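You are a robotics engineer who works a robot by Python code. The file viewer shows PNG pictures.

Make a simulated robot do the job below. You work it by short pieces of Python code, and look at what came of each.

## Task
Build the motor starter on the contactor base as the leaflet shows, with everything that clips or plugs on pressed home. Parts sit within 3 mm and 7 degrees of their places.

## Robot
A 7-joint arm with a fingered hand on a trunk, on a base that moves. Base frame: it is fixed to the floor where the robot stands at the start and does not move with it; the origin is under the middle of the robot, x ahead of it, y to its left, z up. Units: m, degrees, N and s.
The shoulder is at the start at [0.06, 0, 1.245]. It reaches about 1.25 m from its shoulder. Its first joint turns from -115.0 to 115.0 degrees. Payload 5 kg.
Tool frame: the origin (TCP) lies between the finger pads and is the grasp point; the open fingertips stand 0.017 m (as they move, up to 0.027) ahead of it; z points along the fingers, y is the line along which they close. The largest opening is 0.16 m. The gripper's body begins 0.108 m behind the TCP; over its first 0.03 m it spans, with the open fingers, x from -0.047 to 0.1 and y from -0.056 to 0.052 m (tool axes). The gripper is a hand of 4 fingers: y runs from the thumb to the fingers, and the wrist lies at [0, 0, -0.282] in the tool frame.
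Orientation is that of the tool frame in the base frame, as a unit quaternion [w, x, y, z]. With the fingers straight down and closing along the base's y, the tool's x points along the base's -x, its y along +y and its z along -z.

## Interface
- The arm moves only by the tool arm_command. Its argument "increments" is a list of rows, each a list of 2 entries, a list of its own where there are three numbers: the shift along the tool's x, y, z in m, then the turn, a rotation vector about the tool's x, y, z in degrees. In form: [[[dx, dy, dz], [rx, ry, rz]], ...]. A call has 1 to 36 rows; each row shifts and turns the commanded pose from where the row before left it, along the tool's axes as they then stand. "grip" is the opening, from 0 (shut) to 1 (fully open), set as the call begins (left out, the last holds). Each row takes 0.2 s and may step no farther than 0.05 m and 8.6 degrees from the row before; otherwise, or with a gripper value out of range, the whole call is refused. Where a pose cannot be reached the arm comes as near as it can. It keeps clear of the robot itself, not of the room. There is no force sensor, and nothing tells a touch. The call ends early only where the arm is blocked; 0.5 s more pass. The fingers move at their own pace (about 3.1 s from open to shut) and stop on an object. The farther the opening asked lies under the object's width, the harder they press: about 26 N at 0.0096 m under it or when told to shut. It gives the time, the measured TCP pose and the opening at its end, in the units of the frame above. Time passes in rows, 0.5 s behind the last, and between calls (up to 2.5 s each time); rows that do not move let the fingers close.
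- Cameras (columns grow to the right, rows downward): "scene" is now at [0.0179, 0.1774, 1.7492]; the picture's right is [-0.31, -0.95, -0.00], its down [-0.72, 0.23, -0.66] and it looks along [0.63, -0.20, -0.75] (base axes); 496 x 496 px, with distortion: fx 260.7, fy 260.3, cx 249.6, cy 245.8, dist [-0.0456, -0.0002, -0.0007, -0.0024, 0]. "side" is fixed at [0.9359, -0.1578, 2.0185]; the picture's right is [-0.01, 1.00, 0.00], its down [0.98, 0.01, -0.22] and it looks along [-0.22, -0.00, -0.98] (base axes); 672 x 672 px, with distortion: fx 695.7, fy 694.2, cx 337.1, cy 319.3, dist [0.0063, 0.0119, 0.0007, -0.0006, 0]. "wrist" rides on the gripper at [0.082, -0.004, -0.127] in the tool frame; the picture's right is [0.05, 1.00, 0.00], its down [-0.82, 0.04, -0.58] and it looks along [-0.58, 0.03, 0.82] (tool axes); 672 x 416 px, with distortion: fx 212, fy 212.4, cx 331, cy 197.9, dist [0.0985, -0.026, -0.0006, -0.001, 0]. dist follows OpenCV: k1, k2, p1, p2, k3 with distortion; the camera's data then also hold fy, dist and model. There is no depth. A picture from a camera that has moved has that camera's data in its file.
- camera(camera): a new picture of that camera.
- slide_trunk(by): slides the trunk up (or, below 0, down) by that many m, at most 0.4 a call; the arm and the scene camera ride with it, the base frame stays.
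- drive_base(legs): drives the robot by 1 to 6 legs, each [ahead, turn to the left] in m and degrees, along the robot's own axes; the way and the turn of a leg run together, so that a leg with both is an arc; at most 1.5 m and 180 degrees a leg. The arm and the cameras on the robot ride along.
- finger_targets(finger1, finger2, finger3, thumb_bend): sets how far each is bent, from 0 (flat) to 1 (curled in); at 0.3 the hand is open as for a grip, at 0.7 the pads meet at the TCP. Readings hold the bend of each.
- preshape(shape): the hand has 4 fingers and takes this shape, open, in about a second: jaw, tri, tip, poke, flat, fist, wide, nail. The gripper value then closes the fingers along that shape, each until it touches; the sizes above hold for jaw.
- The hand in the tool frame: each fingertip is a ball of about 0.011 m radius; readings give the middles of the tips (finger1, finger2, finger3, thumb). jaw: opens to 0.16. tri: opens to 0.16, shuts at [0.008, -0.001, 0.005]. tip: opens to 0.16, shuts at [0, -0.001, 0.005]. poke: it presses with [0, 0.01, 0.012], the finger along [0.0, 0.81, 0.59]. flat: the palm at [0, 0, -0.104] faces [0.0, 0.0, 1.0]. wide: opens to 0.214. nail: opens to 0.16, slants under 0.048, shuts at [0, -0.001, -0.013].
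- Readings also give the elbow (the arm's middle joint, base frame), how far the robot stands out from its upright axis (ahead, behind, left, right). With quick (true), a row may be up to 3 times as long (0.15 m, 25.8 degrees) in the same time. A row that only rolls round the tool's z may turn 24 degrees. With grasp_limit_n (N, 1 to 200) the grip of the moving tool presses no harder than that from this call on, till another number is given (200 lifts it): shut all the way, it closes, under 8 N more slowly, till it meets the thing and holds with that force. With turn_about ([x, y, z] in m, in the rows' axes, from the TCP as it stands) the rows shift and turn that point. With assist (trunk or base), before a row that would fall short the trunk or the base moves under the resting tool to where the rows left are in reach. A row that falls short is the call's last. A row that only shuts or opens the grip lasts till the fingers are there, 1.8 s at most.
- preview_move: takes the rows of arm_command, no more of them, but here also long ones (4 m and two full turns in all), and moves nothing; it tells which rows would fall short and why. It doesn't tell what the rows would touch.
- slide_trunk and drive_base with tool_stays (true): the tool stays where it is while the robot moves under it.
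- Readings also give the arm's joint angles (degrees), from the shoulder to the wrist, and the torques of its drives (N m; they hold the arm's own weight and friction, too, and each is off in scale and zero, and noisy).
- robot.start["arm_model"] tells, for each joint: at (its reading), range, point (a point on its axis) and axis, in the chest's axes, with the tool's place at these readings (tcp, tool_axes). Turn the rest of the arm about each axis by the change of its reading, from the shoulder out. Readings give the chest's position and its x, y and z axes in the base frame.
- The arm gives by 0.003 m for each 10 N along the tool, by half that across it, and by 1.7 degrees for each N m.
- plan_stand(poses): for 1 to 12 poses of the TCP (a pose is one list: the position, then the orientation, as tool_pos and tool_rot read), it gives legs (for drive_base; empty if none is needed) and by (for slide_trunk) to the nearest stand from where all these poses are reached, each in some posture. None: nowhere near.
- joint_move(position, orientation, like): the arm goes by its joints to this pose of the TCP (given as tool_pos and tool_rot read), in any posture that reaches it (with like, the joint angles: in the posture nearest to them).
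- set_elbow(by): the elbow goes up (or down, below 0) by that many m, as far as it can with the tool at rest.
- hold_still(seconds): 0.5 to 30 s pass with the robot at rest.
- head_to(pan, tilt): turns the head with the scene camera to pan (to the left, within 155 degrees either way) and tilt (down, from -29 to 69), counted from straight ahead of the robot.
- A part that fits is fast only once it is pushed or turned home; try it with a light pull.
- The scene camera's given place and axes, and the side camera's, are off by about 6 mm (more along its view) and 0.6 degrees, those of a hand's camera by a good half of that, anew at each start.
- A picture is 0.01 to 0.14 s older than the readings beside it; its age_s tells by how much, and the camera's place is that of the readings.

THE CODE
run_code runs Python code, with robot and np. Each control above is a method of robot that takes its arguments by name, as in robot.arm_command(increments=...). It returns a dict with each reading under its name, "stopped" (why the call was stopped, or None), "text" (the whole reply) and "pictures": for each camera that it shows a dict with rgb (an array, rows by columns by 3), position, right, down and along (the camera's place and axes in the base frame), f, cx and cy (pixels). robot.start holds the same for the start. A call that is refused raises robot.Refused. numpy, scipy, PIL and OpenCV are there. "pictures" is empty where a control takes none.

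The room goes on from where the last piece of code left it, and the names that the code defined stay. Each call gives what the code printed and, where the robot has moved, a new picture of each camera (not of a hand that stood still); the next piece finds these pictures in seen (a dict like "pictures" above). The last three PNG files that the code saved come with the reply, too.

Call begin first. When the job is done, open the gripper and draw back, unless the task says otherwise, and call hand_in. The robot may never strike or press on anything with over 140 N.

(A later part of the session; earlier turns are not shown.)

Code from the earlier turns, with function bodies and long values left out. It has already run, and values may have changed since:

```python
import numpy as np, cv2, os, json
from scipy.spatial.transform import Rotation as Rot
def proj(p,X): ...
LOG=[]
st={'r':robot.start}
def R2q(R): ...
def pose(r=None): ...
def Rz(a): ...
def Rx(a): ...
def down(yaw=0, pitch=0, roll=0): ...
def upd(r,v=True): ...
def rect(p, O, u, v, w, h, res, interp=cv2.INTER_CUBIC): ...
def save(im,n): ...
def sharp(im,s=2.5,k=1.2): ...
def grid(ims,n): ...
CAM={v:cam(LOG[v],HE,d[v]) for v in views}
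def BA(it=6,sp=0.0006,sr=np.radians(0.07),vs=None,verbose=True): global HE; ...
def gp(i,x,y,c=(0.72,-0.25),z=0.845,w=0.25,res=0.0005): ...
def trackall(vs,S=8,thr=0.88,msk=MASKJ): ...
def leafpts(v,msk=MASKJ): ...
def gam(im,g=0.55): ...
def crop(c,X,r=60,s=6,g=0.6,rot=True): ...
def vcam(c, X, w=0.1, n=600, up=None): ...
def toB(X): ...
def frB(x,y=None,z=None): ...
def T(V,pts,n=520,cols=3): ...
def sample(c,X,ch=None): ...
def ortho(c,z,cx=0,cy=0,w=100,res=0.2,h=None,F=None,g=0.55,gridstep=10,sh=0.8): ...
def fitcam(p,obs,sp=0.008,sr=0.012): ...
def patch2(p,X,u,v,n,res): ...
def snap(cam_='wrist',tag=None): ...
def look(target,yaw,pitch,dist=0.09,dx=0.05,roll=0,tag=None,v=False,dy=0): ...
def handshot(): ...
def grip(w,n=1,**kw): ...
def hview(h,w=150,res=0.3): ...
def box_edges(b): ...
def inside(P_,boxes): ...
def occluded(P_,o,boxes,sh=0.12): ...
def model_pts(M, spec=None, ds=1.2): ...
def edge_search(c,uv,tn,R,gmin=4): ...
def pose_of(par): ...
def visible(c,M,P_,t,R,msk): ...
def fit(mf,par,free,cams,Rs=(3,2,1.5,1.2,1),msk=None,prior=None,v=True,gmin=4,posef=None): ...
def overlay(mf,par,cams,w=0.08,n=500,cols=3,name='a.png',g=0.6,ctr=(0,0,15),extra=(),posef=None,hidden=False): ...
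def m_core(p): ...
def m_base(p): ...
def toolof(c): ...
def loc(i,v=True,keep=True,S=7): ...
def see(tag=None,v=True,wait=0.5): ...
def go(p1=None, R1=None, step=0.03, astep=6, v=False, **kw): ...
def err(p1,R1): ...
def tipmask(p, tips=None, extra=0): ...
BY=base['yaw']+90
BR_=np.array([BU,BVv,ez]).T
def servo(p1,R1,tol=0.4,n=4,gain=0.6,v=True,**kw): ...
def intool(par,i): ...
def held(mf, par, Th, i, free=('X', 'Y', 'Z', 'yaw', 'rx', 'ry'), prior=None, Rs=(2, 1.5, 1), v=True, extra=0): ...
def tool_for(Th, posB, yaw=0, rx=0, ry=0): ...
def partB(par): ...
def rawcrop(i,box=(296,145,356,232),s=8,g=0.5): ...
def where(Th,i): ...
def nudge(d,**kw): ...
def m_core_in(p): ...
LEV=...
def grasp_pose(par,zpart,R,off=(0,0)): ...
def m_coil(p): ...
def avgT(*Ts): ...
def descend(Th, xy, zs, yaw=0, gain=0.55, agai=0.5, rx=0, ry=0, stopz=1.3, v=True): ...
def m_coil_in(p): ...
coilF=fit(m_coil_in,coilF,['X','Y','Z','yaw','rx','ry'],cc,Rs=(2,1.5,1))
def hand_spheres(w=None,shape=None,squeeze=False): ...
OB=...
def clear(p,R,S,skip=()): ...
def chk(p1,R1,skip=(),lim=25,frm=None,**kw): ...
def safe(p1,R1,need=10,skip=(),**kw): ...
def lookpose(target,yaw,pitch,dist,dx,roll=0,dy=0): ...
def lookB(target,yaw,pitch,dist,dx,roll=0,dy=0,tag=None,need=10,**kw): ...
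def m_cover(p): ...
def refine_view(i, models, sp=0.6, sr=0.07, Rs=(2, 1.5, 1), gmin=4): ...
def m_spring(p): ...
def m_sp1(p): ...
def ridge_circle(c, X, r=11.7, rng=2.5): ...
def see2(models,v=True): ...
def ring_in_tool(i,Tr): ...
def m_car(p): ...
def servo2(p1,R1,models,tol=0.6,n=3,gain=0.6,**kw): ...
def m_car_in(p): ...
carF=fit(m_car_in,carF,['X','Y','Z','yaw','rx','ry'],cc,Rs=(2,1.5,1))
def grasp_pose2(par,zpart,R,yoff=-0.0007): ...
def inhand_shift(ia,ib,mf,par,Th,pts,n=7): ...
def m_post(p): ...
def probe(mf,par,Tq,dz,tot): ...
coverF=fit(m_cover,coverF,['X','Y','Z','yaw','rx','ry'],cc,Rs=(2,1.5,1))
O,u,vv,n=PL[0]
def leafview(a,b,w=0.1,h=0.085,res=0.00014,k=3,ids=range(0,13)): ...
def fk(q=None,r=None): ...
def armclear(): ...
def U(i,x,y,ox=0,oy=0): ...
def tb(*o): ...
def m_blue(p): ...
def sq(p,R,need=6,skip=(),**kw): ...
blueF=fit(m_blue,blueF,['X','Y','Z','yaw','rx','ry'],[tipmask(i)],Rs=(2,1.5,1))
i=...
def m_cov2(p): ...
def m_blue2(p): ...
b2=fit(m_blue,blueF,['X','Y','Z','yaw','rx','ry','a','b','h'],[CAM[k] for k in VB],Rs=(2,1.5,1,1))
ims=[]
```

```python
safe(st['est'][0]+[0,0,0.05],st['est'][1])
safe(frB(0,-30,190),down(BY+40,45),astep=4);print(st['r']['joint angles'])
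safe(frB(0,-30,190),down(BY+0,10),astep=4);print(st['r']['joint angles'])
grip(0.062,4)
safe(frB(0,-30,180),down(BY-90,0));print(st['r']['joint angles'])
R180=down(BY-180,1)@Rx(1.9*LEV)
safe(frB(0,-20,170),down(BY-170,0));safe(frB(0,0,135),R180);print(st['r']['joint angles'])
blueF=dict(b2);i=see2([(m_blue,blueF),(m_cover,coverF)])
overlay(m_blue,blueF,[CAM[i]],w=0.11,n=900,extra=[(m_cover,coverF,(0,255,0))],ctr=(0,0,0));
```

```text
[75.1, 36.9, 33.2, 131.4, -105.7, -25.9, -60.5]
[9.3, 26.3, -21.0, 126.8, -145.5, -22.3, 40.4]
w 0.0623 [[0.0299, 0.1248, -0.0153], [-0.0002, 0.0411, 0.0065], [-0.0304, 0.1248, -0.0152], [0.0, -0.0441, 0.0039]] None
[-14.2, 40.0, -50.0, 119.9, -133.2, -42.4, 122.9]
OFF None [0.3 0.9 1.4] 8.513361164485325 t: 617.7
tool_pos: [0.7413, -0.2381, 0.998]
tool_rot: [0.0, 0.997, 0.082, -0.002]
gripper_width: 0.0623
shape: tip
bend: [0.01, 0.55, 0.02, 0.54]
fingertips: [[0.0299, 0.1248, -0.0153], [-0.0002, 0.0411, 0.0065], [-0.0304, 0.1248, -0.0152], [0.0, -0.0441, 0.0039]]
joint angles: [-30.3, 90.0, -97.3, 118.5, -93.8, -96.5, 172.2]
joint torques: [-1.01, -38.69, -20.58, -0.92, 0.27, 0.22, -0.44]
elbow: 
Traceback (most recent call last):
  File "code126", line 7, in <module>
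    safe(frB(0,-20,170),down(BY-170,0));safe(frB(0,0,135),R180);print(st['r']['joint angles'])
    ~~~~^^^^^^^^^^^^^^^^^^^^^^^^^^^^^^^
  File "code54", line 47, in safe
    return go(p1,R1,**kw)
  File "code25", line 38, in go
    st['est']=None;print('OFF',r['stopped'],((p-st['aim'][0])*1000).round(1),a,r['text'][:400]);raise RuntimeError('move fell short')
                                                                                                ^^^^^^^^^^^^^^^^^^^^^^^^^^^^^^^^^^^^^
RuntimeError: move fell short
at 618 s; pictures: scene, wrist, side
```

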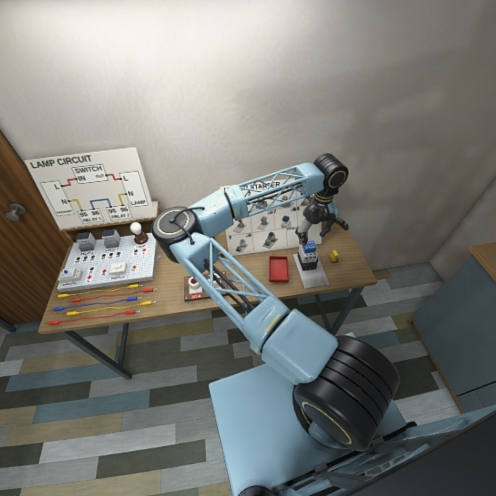

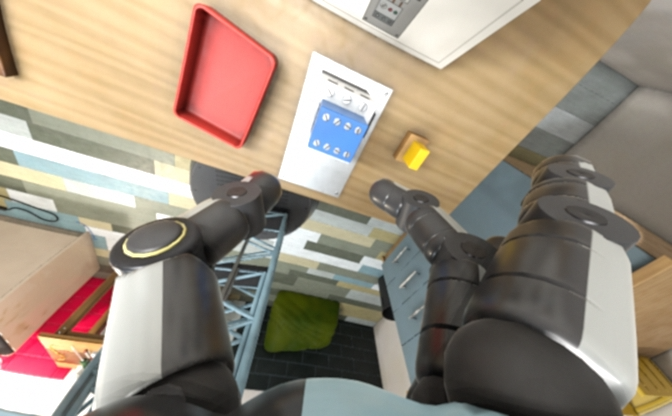

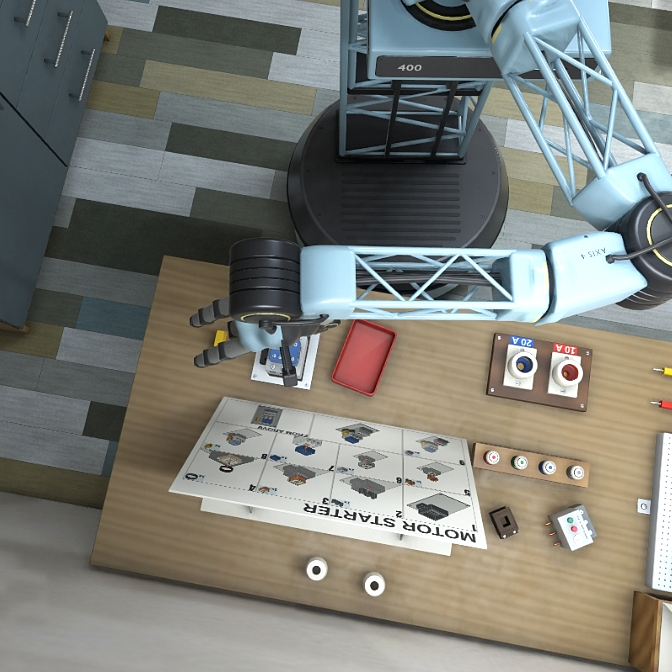

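```python
print(st['r']['elbow'],st['r']['chest position'])
st['est']=pose()
safe(frB(20,-60,300),down(BY-90,0));print(st['r']['joint angles'])
safe(frB(40,-80,380),down(BY-20,0));print(st['r']['joint angles'],st['r']['elbow'])
p,R=frB(40,-80,380),down(BY-60,0)
r=upd(robot.joint_move(position=list(p),orientation=list(R2q(R)),like=[55,15,25,115,-25,60,-25]),False);st['est']=pose();print(r['joint angles'],r['elbow'],r['stopped'],toB(pose()[0]),r['chest position'])
```

```text
[0.687, 0.2184, 1.226] [0.1724, 0.0009, 1.2214]
[-29.4, 77.2, -104.6, 119.4, -108.2, -96.3, 96.5]
[-30.8, 62.3, -103.9, 116.8, -120.8, -89.1, 30.3] [0.6325, 0.1894, 1.4752]
[69.0, 11.3, 41.9, 116.8, -9.3, 55.1, -43.0] [0.3089, -0.1091, 1.7214] None [ 41.199 -80.081 379.8  ] [0.1727, 0.0008, 1.233]
at 639 s; pictures: scene, wrist, side
```

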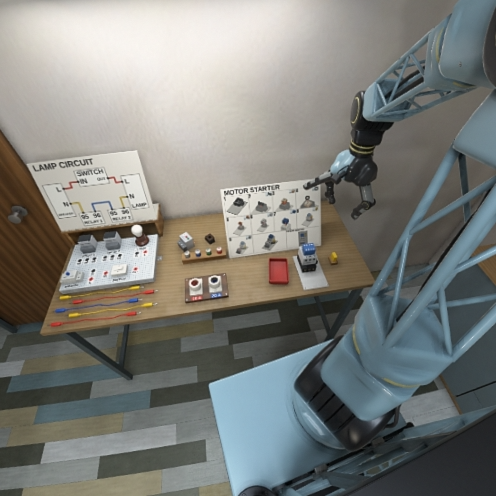

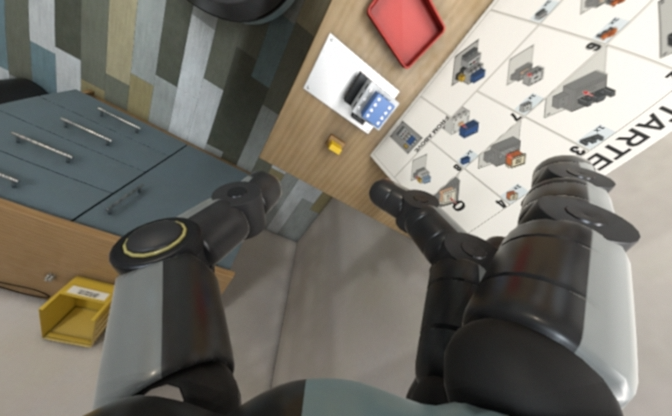

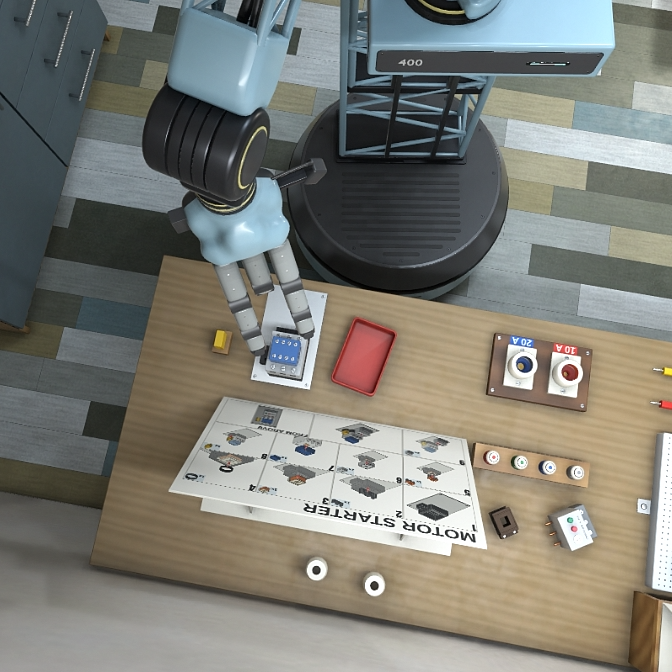

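```python
safe(frB(10,-40,280),down(BY-120,0));safe(frB(0,-15,220),R180);print(st['r']['joint angles'])
safe(frB(0,0,135),R180);print(st['r']['joint angles'])
blueF=dict(b2);i=see2([(m_blue,blueF),(m_cover,coverF)])
overlay(m_blue,blueF,[CAM[i]],w=0.11,n=900,extra=[(m_cover,coverF,(0,255,0))],ctr=(0,0,0));
```

```text
[32.8, 26.3, 10.6, 117.3, -10.8, 37.3, 84.5]
[30.0, 35.2, 7.5, 116.1, -12.5, 29.7, 85.9]
pic 255 tcp B [ -0.77   1.43 137.03] d [-0.  -0.2  0.2]
at 645 s; pictures: scene, wrist, side, a.png
```

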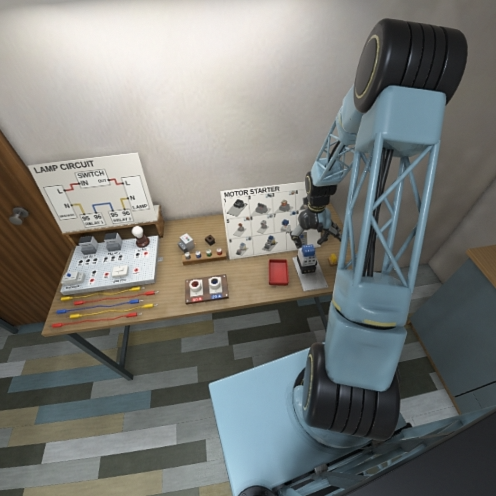

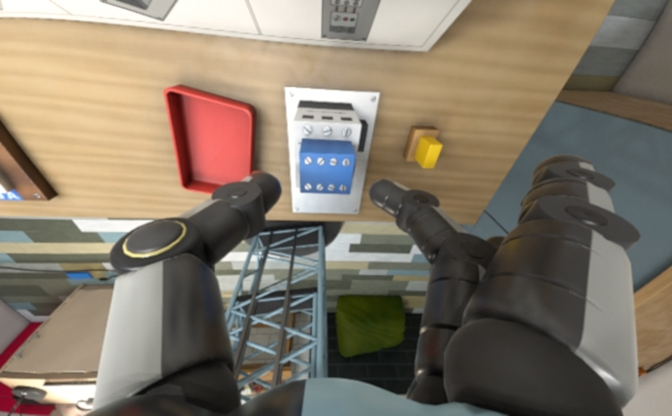

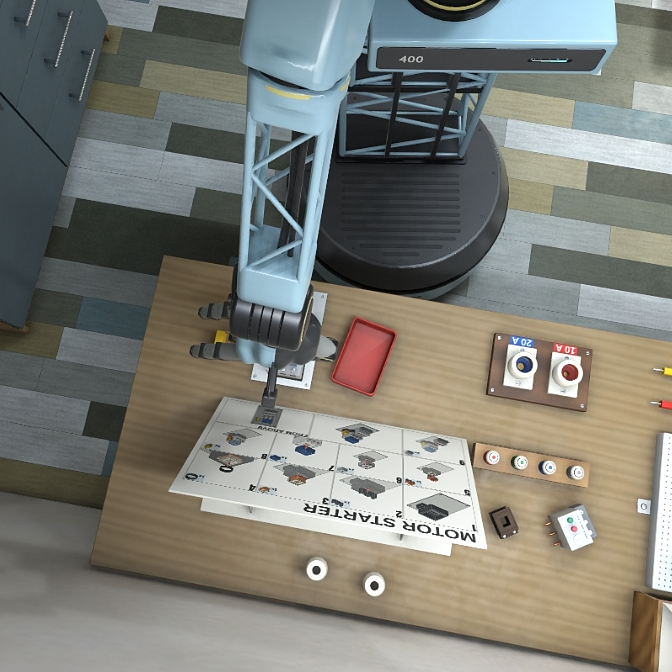

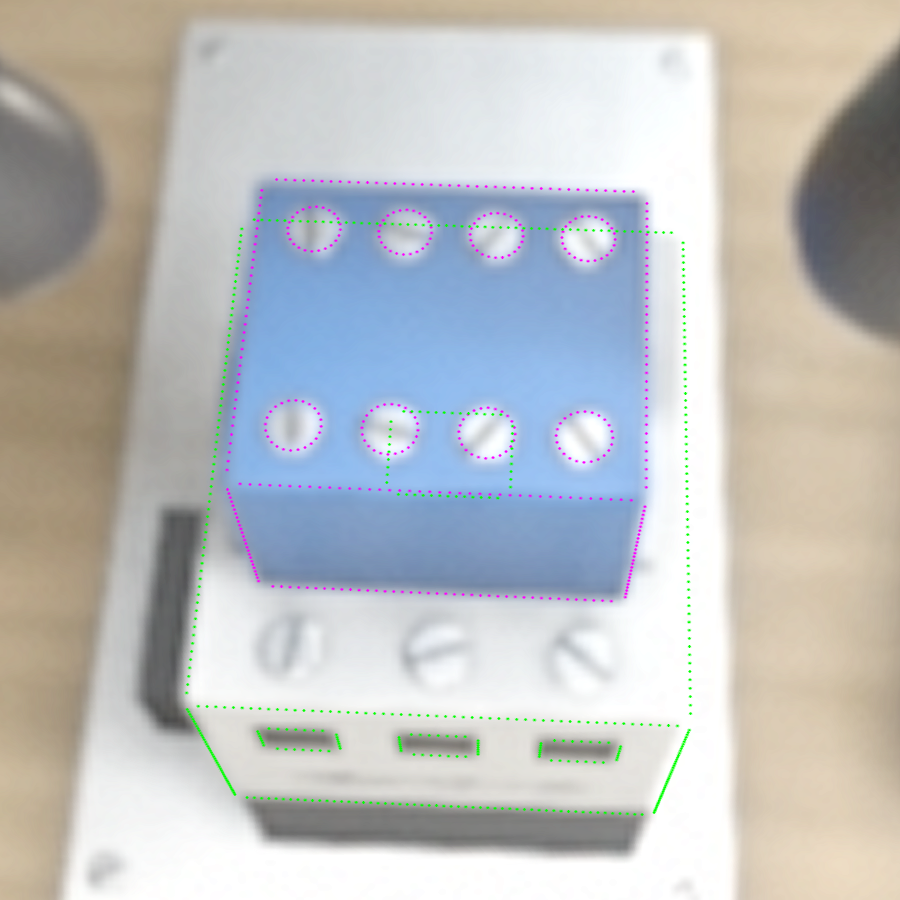

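```python
R180=down(BY-180.6,1)@Rx(1.9*LEV);pg=grasp_pose(blueF,19,R180);print(toB(pg),chk(pg,R180,skip=('base',)))
MM=[(m_blue,blueF),(m_cover,coverF)]
i=servo2(pg+[0,0,0.012],R180,MM,tol=0.8,n=2)
i=servo2(pg,R180,MM,tol=0.6,n=3)
grip(0.047,2);grip(0.0,3,grasp_limit_n=20);upd(robot.hold_still(seconds=1),False)
i=see2([(m_cover,coverF)]);q=fit(m_blue,blueF,['X','Y','Z','yaw','rx','ry'],[tipmask(i)],Rs=(2,1.5,1));partB(q);Tb=intool(q,i);print((Tb[0]*1000).round(2))
nudge([0,0,6],step=0.002);i=see2([(m_cover,coverF)]);q2,Tb2=held(m_blue,blueF,Tb,i);partB(q2)
```

```text
[ -0.3247  -0.2678 100.0525] {'blue': (9, 1)}
pic 256   err B mm [0.47 0.86 0.94] deg [-0.03  0.1  -0.06]
pic 257   err B mm [-0.76  0.22 -0.08] deg [-0.09  0.14 -0.17]
pic 258   err B mm [ 0.32 -0.22  0.11] deg [-0.01  0.13 -0.16]
w 0.0469 [[0.0299, 0.1248, -0.0153], [-0.0005, 0.0344, 0.0067], [-0.0302, 0.123, -0.013], [0.0, -0.0356, 0.0036]] None
w 0.0379 [[0.0302, 0.1112, -0.0042], [0.0002, 0.0286, 0.0067], [-0.0305, 0.1104, -0.0029], [-0.0003, -0.032, 0.0045]] None
pic 259 tcp B [ 0.58 -0.49 99.37] d [ 0.2 -0.5 -0.1]
X=760.33(0.14) Y=-242.29(0.13) Z=902.27(0.19) yaw=-99.26(0.19) rx=-0.08(0.18) ry=-0.41(0.28)
  res [(317, 0.19)]
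  part in B [ 0.16 -0.44 75.67] yaw,rx,ry [-0.15 -0.08 -0.41]
[ 0.47 -1.11 23.67]
pic 260 tcp B [ -1.06  -0.92 104.78] d [ 0.5 -0.5  0.5]
X=760.16(0.14) Y=-240.66(0.13) Z=907.61(0.19) yaw=-99.34(0.20) rx=0.07(0.18) ry=-0.36(0.29)
  res [(317, 0.19)]
  in tool [ 0.45 -1.06 23.74] moved [-0.02  0.05  0.08] [ 0.06  0.09 -0.02] w 0.0378
  part in B [-1.42 -0.86 81.01] yaw,rx,ry [-0.23  0.07 -0.36]
at 655 s; pictures: scene, wrist, side
```

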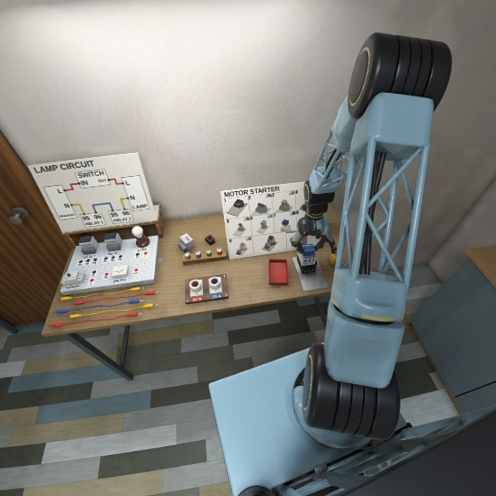

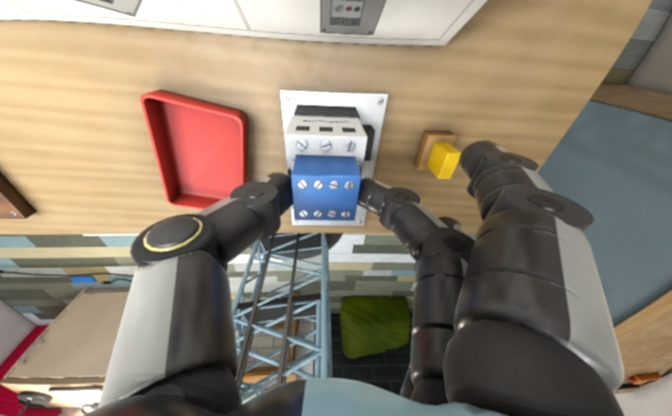

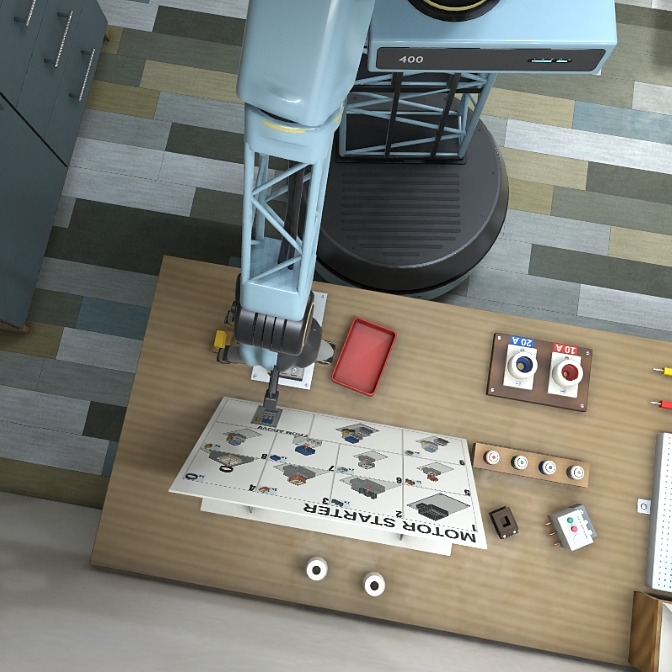

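```python
OB.pop('blue');nudge([0,0,45],step=0.01)
Tb=(Tb2[0],Tb2[1]@Rz(180))   # the part's frame now counts from the turned position
sq(frB(0,-15,160),down(BY-90,0));p1,R1=tool_for(Tb,(0,0,120));sq(p1,R1);print(st['r']['joint angles'])
i=see();q2,Tb=held(m_blue,blueF,Tb,i);where(Tb,i)
i,b=descend(Tb,(0.0,-0.1),[100,90,86],yaw=-0.2,gain=0.6,stopz=3);q2,T_=held(m_blue,blueF,Tb,i);Tb=avgT(Tb,T_)
qq=fit(m_post,dict(carF,pa=carF['pa'],pb=carF['pb']),['X','Y'],[tipmask(i-3)]) if False else None
save(np.ascontiguousarray(sharp(gam(vcam(CAM[i-3],frB(0,-10,90),0.12,800)['rgb'],0.9),4,0.6)),'a.png')
```

```text
[65.3, 47.1, 51.6, 116.7, -54.3, 43.6, -60.4]
pic 261 n 49 / 50 med 0.09 d [ 0.1 -0.   0.2] sd [0.1  0.14 0.16] tcp B [ -0.99  -0.76 143.19]
X=759.41(0.14) Y=-242.08(0.13) Z=946.72(0.20) yaw=-99.18(0.19) rx=-0.26(0.24) ry=-1.88(0.29)
  res [(312, 0.22)]
  in tool [ 0.88 -1.46 23.04] moved [ 0.43 -0.4  -0.7 ] [ 1.45 -0.14  0.19] w 0.0378
  held part in B [  0.11  -1.39 120.12] yaw,rx,ry [-0.07 -0.26 -1.88]
pic 262 aim z 100  held part in B [ 0.95  0.15 99.92] yaw,rx,ry [-0.05  0.44 -0.91]
pic 263 aim z 90  held part in B [ 0.43 -0.76 90.12] yaw,rx,ry [-0.04 -0.19 -0.33]
pic 264 aim z 86  held part in B [ 0.81 -0.62 85.64] yaw,rx,ry [ 0.03 -0.17 -0.29]
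X=760.14(0.14) Y=-242.89(0.13) Z=911.93(0.21) yaw=-99.15(0.20) rx=-0.55(0.24) ry=-0.26(0.29)
  res [(305, 0.21)]
  in tool [ 0.8  -1.46 23.36] moved [-0.08  0.    0.31] [-0.03  0.37  0.08] w 0.0378
at 669 s; pictures: scene, wrist, side, a.png
```

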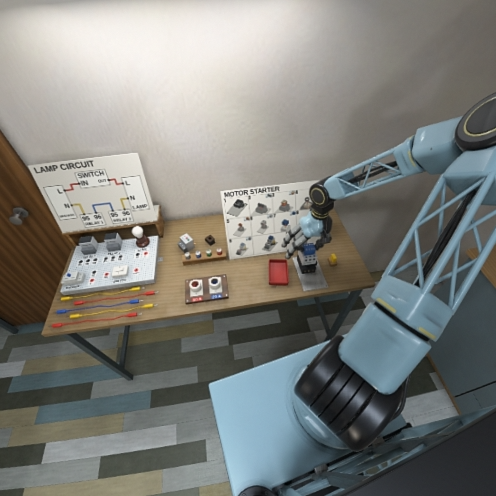

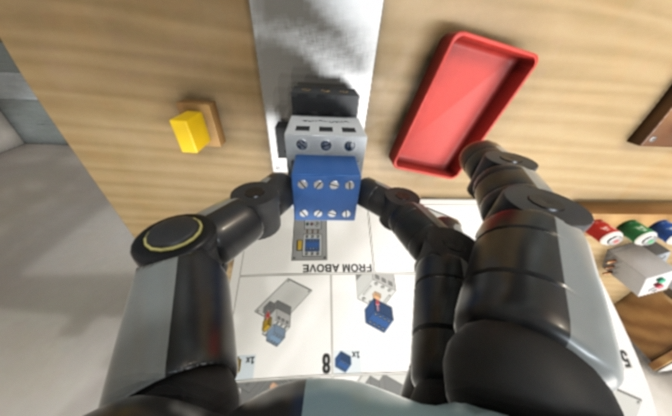

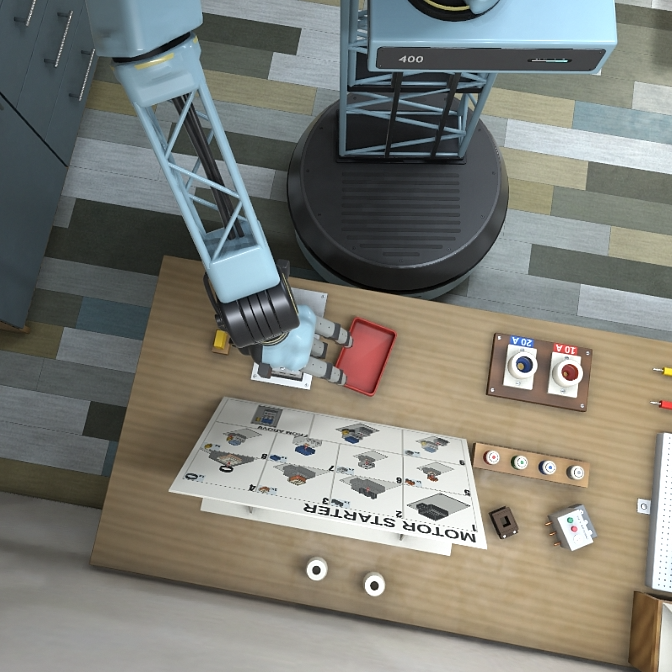

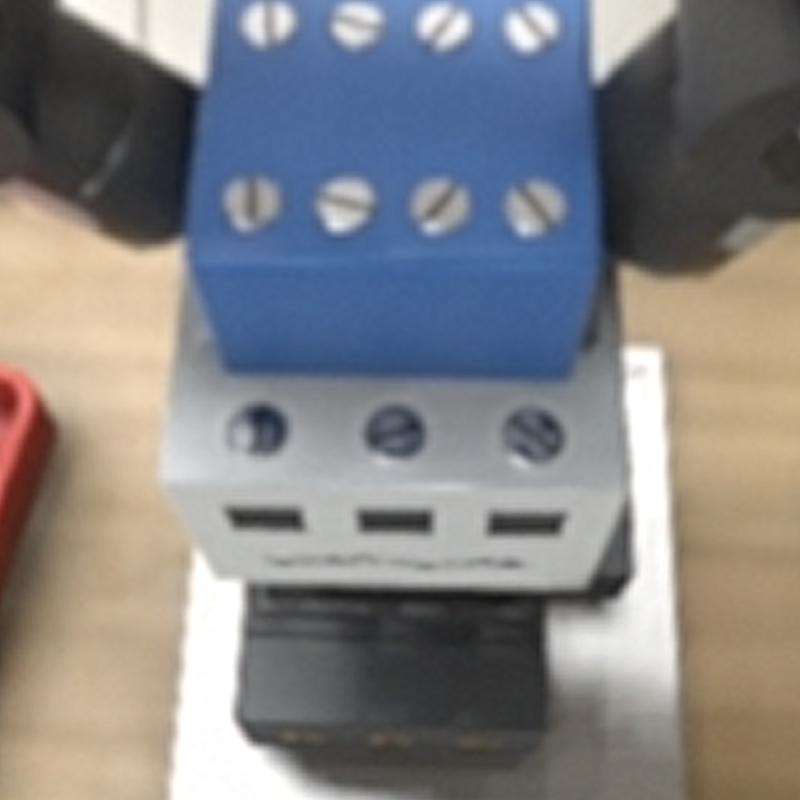

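```python
def m_covf(p):
    M=m_cover(p);M['segs']=[s for s in M['segs'] if not(s[0][2]==p['h'] and s[1][2]==p['h'])];return M
def covfit(k,dz=0,q0=None,Rs=(2,1.5,1)):
    c=tipmask(k);m=c['mask']
    q=dict(q0 or coverF);q['Z']+=dz
    # hide the blue block
    t,R=pose_of(q);P_=np.array([[sx*23,sy*20,z] for sx in(-1,1) for sy in(-1,1) for z in(44,76)])/1000
    cv2.fillConvexPoly(m,cv2.convexHull(proj(c,t+P_@R.T).astype(np.int32)),0)
    q=fit(m_covf,q,['X','Y','Z','yaw'],[c],Rs=Rs,v=False);t,R=pose_of(q);return q,toB(t),q['yaw']-(BY-90)
for k in list(range(219,252))+[259,260]:
    zt=toB(toolof(CAM[k])[0]);dz=max(0,zt[2]-100.3) if k>224 else 0
    q,b,a=covfit(k,dz);print(k,'tcp',zt.round(2),'cover',b.round(2),round(a,2))
save(grid([np.ascontiguousarray(sharp(gam(vcam(CAM[k],frB(0,-20,45),0.12,700)['rgb'],0.6),4,0.6)) for k in (261,262,263,264)],2),'a.png')
```

```text
219 tcp [ -0.02  -0.37 108.03] cover [ 0.    0.63 29.21] -0.27
220 tcp [  1.24  -0.   106.52] cover [ 0.07  0.86 28.71] -0.27
221 tcp [  0.28   0.02 104.62] cover [-0.07  0.58 29.48] -0.31
222 tcp [  0.58   0.14 103.37] cover [ 0.11  0.66 29.09] -0.22
223 tcp [  0.47   0.28 100.86] cover [-0.11  0.8  28.84] -0.2
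224 tcp [  0.12   0.33 100.48] cover [-0.11  0.82 28.74] -0.29
225 tcp [  0.7    0.24 100.31] cover [-0.01  0.58 29.42] -0.16
226 tcp [  0.86   0.23 100.12] cover [ 0.04  0.6  29.32] -0.18
227 tcp [  0.98   0.24 100.13] cover [ 0.08  0.51 29.61] -0.19
228 tcp [ 1.11  0.22 99.79] cover [ 0.08  0.49 29.56] -0.15
229 tcp [ 1.15  0.22 99.36] cover [-0.01  0.54 29.37] -0.13
230 tcp [ 1.2   0.28 99.14] cover [ 0.04  0.64 29.15] -0.18
231 tcp [ 1.1   0.24 99.51] cover [-0.02  0.62 29.18] -0.21
232 tcp [ 1.15  0.37 99.94] cover [ 0.13  0.62 29.32] -0.17
233 tcp [  1.14   0.4  100.07] cover [ 0.15  0.7  29.09] -0.1
234 tcp [  1.08   0.31 100.27] cover [ 0.17  0.7  29.21] -0.12
235 tcp [  1.    -0.74 102.77] cover [ 0.22 -0.42 31.67] 0.01
236 tcp [  0.96  -0.22 100.79] cover [ 0.18  0.2  29.7 ] -0.05
237 tcp [  1.14  -0.08 100.15] cover [ 0.32  0.22 29.09] -0.19
238 tcp [ 1.21  0.14 99.58] cover [ 0.35  0.26 29.08] -0.16
239 tcp [ 1.23  0.11 99.17] cover [ 0.3   0.26 29.2 ] -0.2
240 tcp [ 1.32  0.1  98.73] cover [ 0.31  0.23 29.24] -0.17
241 tcp [ 1.36  0.23 98.23] cover [ 0.22  0.37 28.81] -0.19
242 tcp [ 1.69  0.33 97.78] cover [ 0.34  0.39 29.01] -0.2
243 tcp [ 1.55  0.09 98.56] cover [ 0.3   0.22 29.21] -0.11
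244 tcp [ 1.41  0.07 99.09] cover [ 0.27  0.31 29.09] -0.16
245 tcp [ 0.52  0.62 99.41] cover [-0.47  0.81 29.19] -0.15
246 tcp [  0.76   0.84 100.53] cover [-0.1   0.98 30.16] -0.1
247 tcp [  0.9    0.94 101.92] cover [-0.01  1.06 31.73] -0.03
248 tcp [  0.67   0.07 103.43] cover [-0.2   0.23 33.09] -0.07
249 tcp [  0.87   0.17 101.74] cover [-0.02  0.33 31.48] -0.05
250 tcp [ 1.07  0.19 99.78] cover [ 0.13  0.36 29.51] -0.07
251 tcp [ 0.91  0.26 99.59] cover [ 0.23  0.52 29.  ] -0.18
259 tcp [ 0.58 -0.49 99.37] cover [ 0.44 -1.13 27.73] -0.07
260 tcp [ -1.06  -0.92 104.78] cover [-1.39 -0.91 35.17] -0.17
at 669 s; pictures: a.png
```

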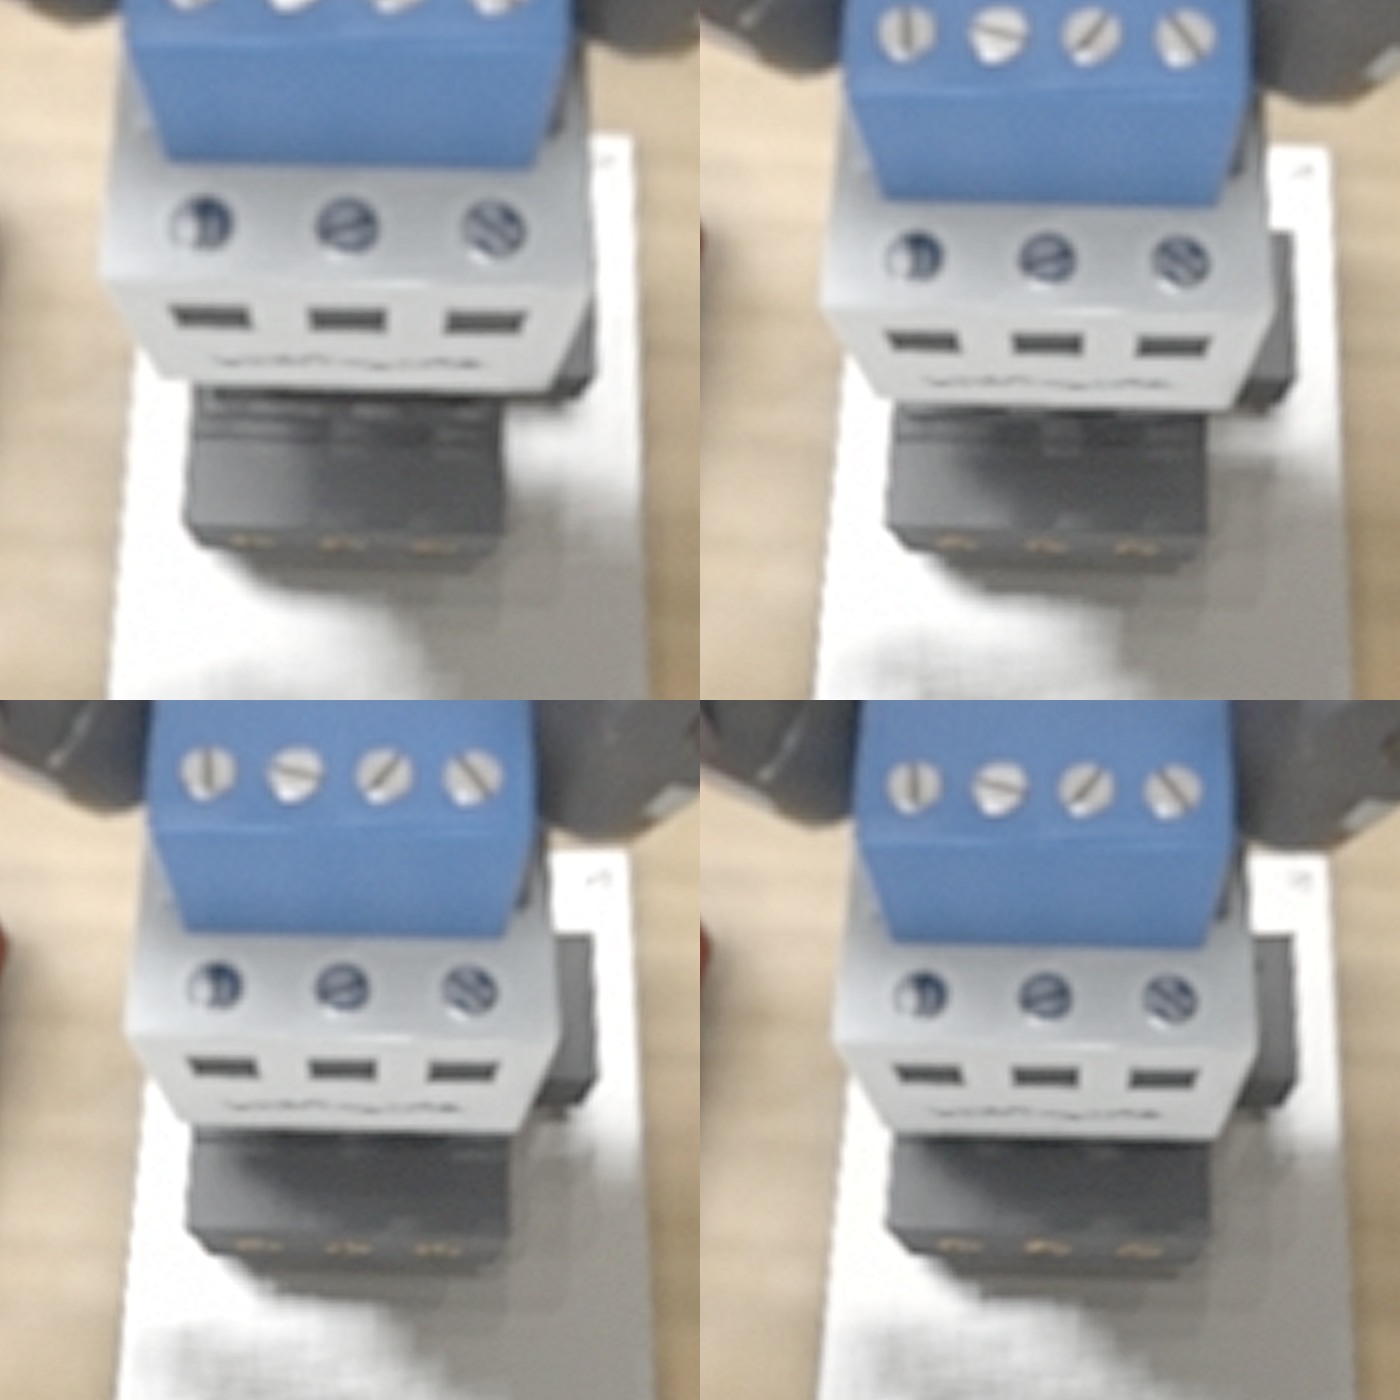

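```python
print(carF)
i,b=descend(Tb,(0.2,-0.2),[90,100,115,135],yaw=-0.2,gain=0.6,agai=0,stopz=5)
nudge([0,0,12],step=0.01);nudge([0,45,0],step=0.01);i1=see();tipmask(i1)
nudge([-35,0,0],step=0.01);i2=see();tipmask(i2)
overlay(m_car,carF,[CAM[i1],CAM[i2]],w=0.11,n=750,ctr=(0,0,5),extra=[(m_coil,coilF,(0,255,0))],g=0.7);
save(grid([np.ascontiguousarray(sharp(gam(vcam(CAM[k],frB(0,0,50),0.11,750)['rgb'],0.6),4,0.6)) for k in (i1,i2)],2),'b.png')
```

```text
{'X': 760.3991068101727, 'Y': -242.88630868289206, 'Z': 860.9354059003339, 'yaw': -100.04357973351331, 'rx': -0.09650893185174429, 'ry': -0.0037357965005872904, 'l': 45.290720681546894, 't': 13.239016234564701, 'o': 6.084794695862564, 'c': 11.166844490128108, 'yk': 17.052788172417756, 'z1': 24.72869741662086, 'z2': 33.57411713444976, 'z3': 48.7075004066779, 'A': 22.679998002800893, 'B': 9.102670339663657, 'pa': 6.679246640099609, 'pb': 4.628761909474769, 'kp': 15.980590576360479, 'kw': 2.9233115712159026, 'kl': 18.76657381552794, 'k0': 30.425949835344746, 'k1': 30.639540440941325}
pic 265 aim z 90  held part in B [-0.08  0.06 90.05] yaw,rx,ry [-0.04 -0.36 -0.31]
pic 266 aim z 100  held part in B [-0.35  0.22 99.17] yaw,rx,ry [-0.02 -0.36 -0.29]
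pic 267 aim z 115  held part in B [  0.18  -0.07 115.42] yaw,rx,ry [-0.04 -0.34 -0.28]
pic 268 aim z 135  held part in B [  0.06  -0.61 135.15] yaw,rx,ry [-0.03 -0.32 -0.26]
pic 269 n 50 / 50 med 0.08 d [ 0.4  0.7 -0.2] sd [0.09 0.09 0.08] tcp B [ -0.05  44.28 170.52]
pic 270 n 41 / 41 med 0.11 d [-0.8 -0.3 -0.4] sd [0.11 0.09 0.08] tcp B [-34.94  44.28 170.2 ]
at 681 s; pictures: scene, wrist, side, a.png, b.png
```

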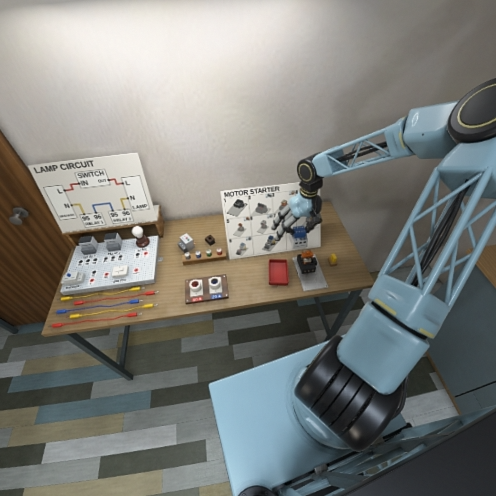

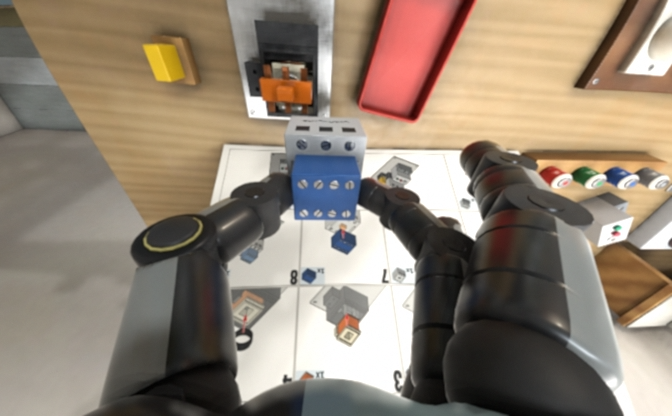

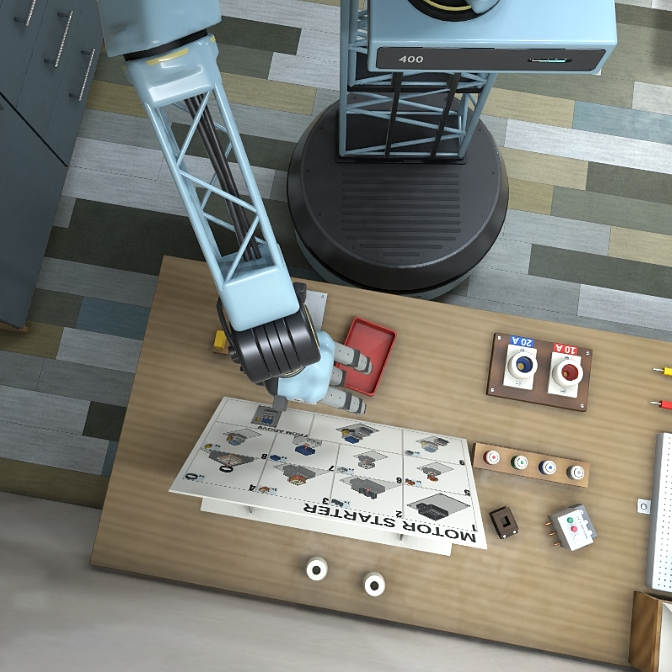

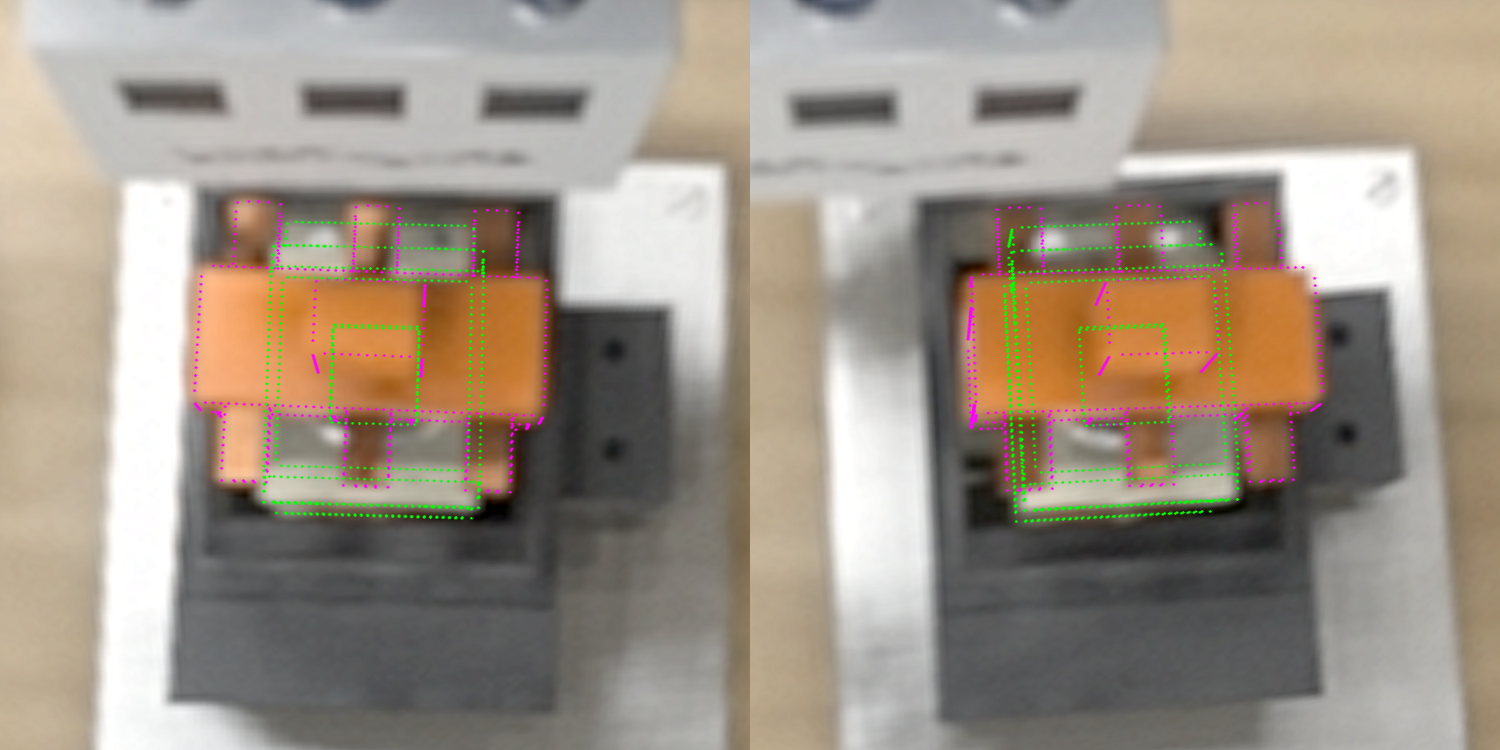

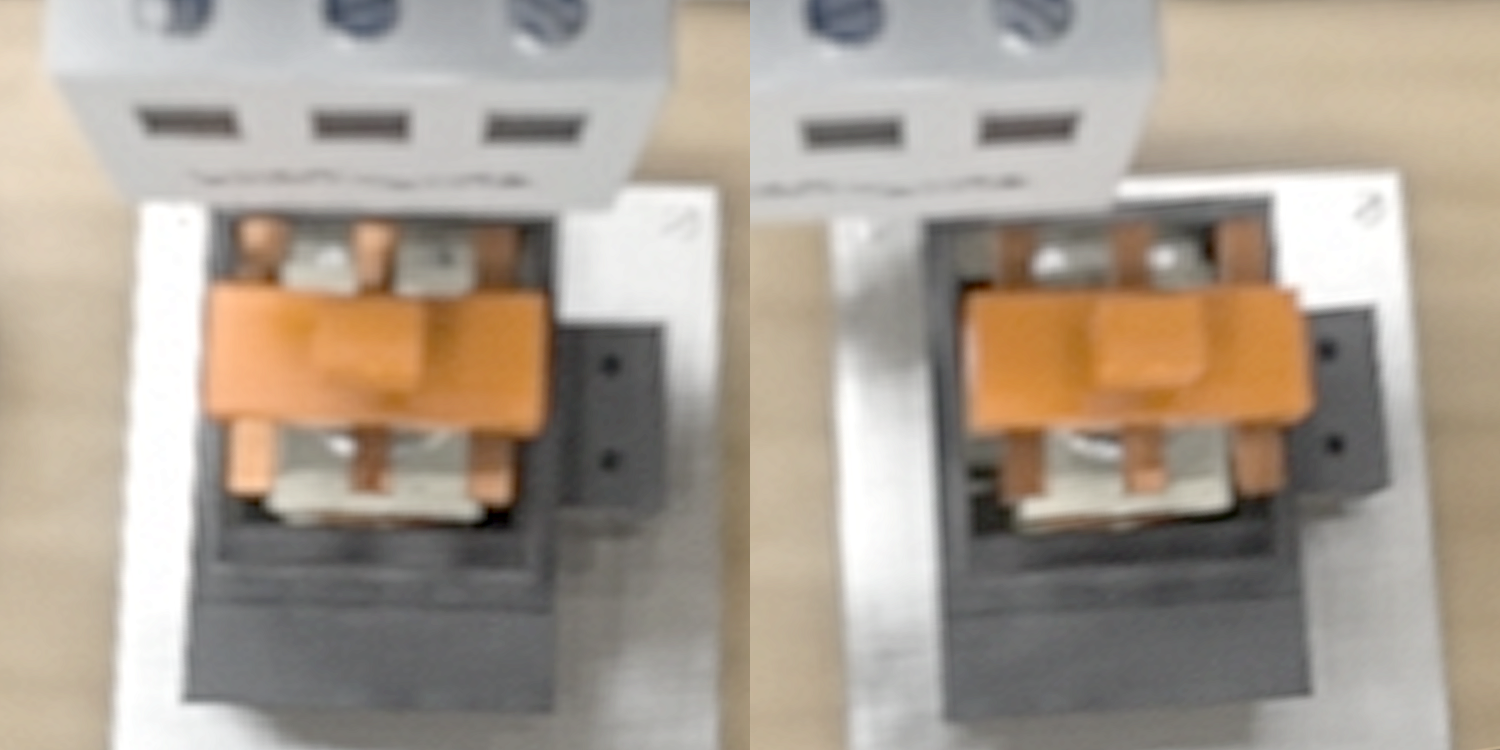

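```python
cq=fit(m_car,carF,['X','Y','yaw'],[CAM[i1],CAM[i2]],Rs=(1.5,1));partB(cq)
nudge([35,-45,0],step=0.012)
i,b=descend(Tb,(0.3,-0.15),[135,126,116,106,97,91,88],yaw=-0.2,gain=0.55,agai=0,stopz=2.0)
q2,T_=held(m_blue,blueF,Tb,i);q,bc,a=covfit(i,b[2]-76.3);print('cover',bc.round(2),a)
```

```text
X=760.22(0.04) Y=-242.32(0.04) yaw=-99.69(0.14)
  res [(314, 0.31), (312, 0.47)]
  part in B [ 0.21 -0.55 34.34] yaw,rx,ry [-0.58 -0.1  -0.  ]
pic 271 aim z 135  held part in B [ -0.27  -0.49 135.11] yaw,rx,ry [-0.07 -0.34 -0.29]
pic 272 aim z 126  held part in B [ -0.02   0.01 125.41] yaw,rx,ry [-0.11 -0.32 -0.34]
pic 273 aim z 116  held part in B [  0.83  -0.53 116.84] yaw,rx,ry [-0.05 -0.3  -0.3 ]
pic 274 aim z 106  held part in B [  0.13  -0.2  105.48] yaw,rx,ry [-0.09 -0.35 -0.32]
pic 275 aim z 97  held part in B [ 0.41  0.4  97.32] yaw,rx,ry [-0.06 -0.31 -0.3 ]
pic 276 aim z 91  held part in B [ 0.36 -0.25 90.66] yaw,rx,ry [-0.02 -0.3  -0.29]
pic 277 aim z 88  held part in B [ 0.41 -0.19 88.28] yaw,rx,ry [-0.07 -0.36 -0.31]
X=760.56(0.14) Y=-242.55(0.14) Z=914.89(0.20) yaw=-99.14(0.20) rx=-0.29(0.25) ry=-0.27(0.30)
  res [(304, 0.22)]
  in tool [ 0.82 -1.44 23.19] moved [-0.02  0.02 -0.01] [-0.04 -0.07 -0.03] w 0.0378
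cover [ 0.04  0.45 41.09] -0.06366152976296746
at 693 s; pictures: scene, wrist, side
```

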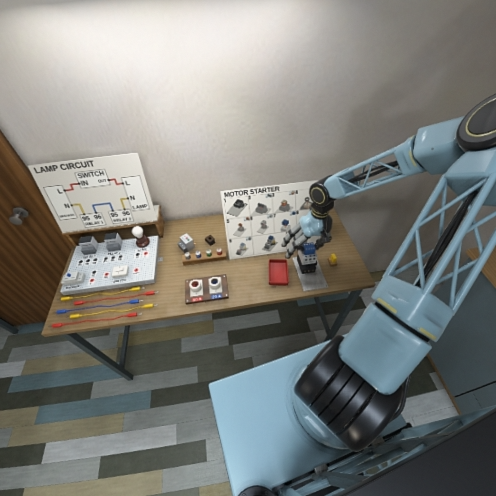

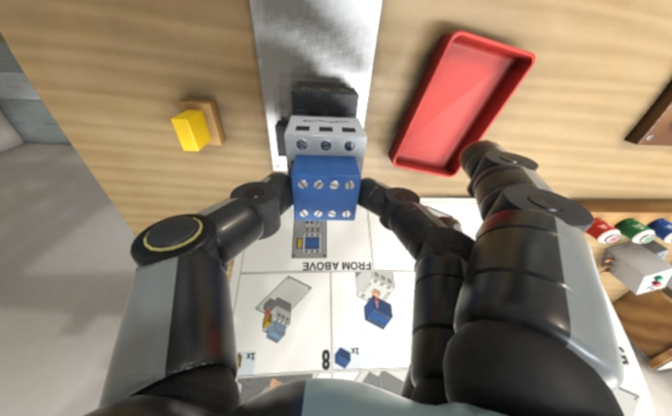

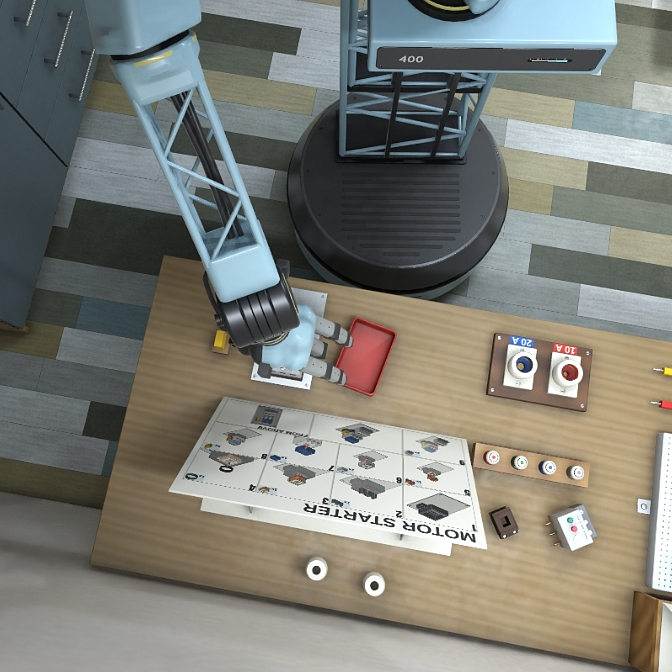

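```python
i,b=descend(Tb,(0.35,-0.1),[86,84,82,80,78.5,77.5],yaw=-0.2,gain=0.5,agai=0,stopz=1.3)
def probe2(Tq,d,tot):
    nudge(d);tot=tot+np.array(d,float);i=see(v=False);tp=toB(st['est'][0])
    q0=dict(blueF);tp_,tR=toolof(CAM[i]);t=tp_+tR@Tq[0];a=Rot.from_matrix(tR@Tq[1]).as_euler('ZXY',degrees=True)
    q=fit(m_blue,dict(blueF,X=t[0]*1000,Y=t[1]*1000,Z=t[2]*1000,yaw=a[0],rx=a[1],ry=a[2]),['X','Y','Z','yaw','rx','ry'],[tipmask(i,extra=-0.001)],Rs=(2,1.5,1),v=False)
    T2=intool(q,i);b=toB(pose_of(q)[0]);_,bc,ac=covfit(i,max(0,b[2]-76.3))
    print(i,'cmd',tot.round(1),'tcp',tp.round(2),'tau',np.array(st['r']['joint torques'])[[0,1,2,3]],'blue',b.round(2),'cover',bc.round(2),round(ac,2),'intool z %.2f'%(T2[0][2]*1000))
    return T2,tot,i
Tq=Tb;tot=np.zeros(3)
if b[2]<79:
    for dz in(0,-1,-1,-1,-1,-1,-1.5,-1.5):
        Tq,tot,i=probe2(Tq,[0,0,dz],tot)
```

```text
pic 278 aim z 86  held part in B [ 0.63  0.01 85.59] yaw,rx,ry [-0.03 -0.32 -0.28]
pic 279 aim z 84  held part in B [ 0.78  0.09 83.99] yaw,rx,ry [-0.01 -0.32 -0.28]
pic 280 aim z 82  held part in B [ 0.74  0.25 82.24] yaw,rx,ry [-0.08 -0.27 -0.34]
pic 281 aim z 80  held part in B [ 0.96  0.33 79.9 ] yaw,rx,ry [-0.04 -0.3  -0.33]
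pic 282 aim z 78.5  held part in B [ 0.23 -1.11 79.03] yaw,rx,ry [-0.08 -0.31 -0.35]
pic 283 aim z 77.5  held part in B [ 0.51  0.11 77.28] yaw,rx,ry [-0.08 -0.27 -0.32]
284 cmd [0. 0. 0.] tcp [  0.01   0.51 100.57] tau [ -0.32 -39.41   9.86  -6.66] blue [ 0.19  0.   77.54] cover [ 0.06  0.71 30.13] -0.05 intool z 22.99
285 cmd [ 0.  0. -1.] tcp [-0.65  0.02 99.4 ] tau [ -1.97 -38.11   9.86  -6.57] blue [-0.28 -0.37 76.27] cover [-0.45  0.36 28.95] -0.05 intool z 23.08
286 cmd [ 0.  0. -2.] tcp [-0.68  0.02 99.4 ] tau [ -1.35 -37.88   9.08  -4.92] blue [-0.34 -0.39 76.3 ] cover [-0.47  0.35 28.98] -0.04 intool z 23.06
287 cmd [ 0.  0. -3.] tcp [-0.65  0.05 99.16] tau [ -2.56 -36.58  10.29  -5.78] blue [-0.3  -0.37 76.19] cover [-0.45  0.28 29.07] -0.05 intool z 22.93
288 cmd [ 0.  0. -4.] tcp [-0.51  0.09 98.89] tau [ -1.71 -35.04   8.07  -5.27] blue [-0.32 -0.43 76.19] cover [-0.44  0.37 28.82] -0.08 intool z 22.66
289 cmd [ 0.  0. -5.] tcp [-0.35  0.07 98.67] tau [ -1.59 -34.63   7.66  -5.53] blue [-0.2  -0.44 76.2 ] cover [-0.47  0.3  29.  ] -0.03 intool z 22.43
290 cmd [ 0.   0.  -6.5] tcp [-0.22  0.08 98.49] tau [ -1.66 -34.02   7.07  -5.37] blue [-0.29 -0.44 76.19] cover [-0.47  0.3  28.97] -0.07 intool z 22.27
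291 cmd [ 0.  0. -8.] tcp [-0.39  0.12 98.24] tau [ -2.95 -32.88   6.69  -4.19] blue [-0.15 -0.41 76.34] cover [-0.37  0.35 28.89] -0.05 intool z 21.86
at 707 s; pictures: scene, wrist, side
```

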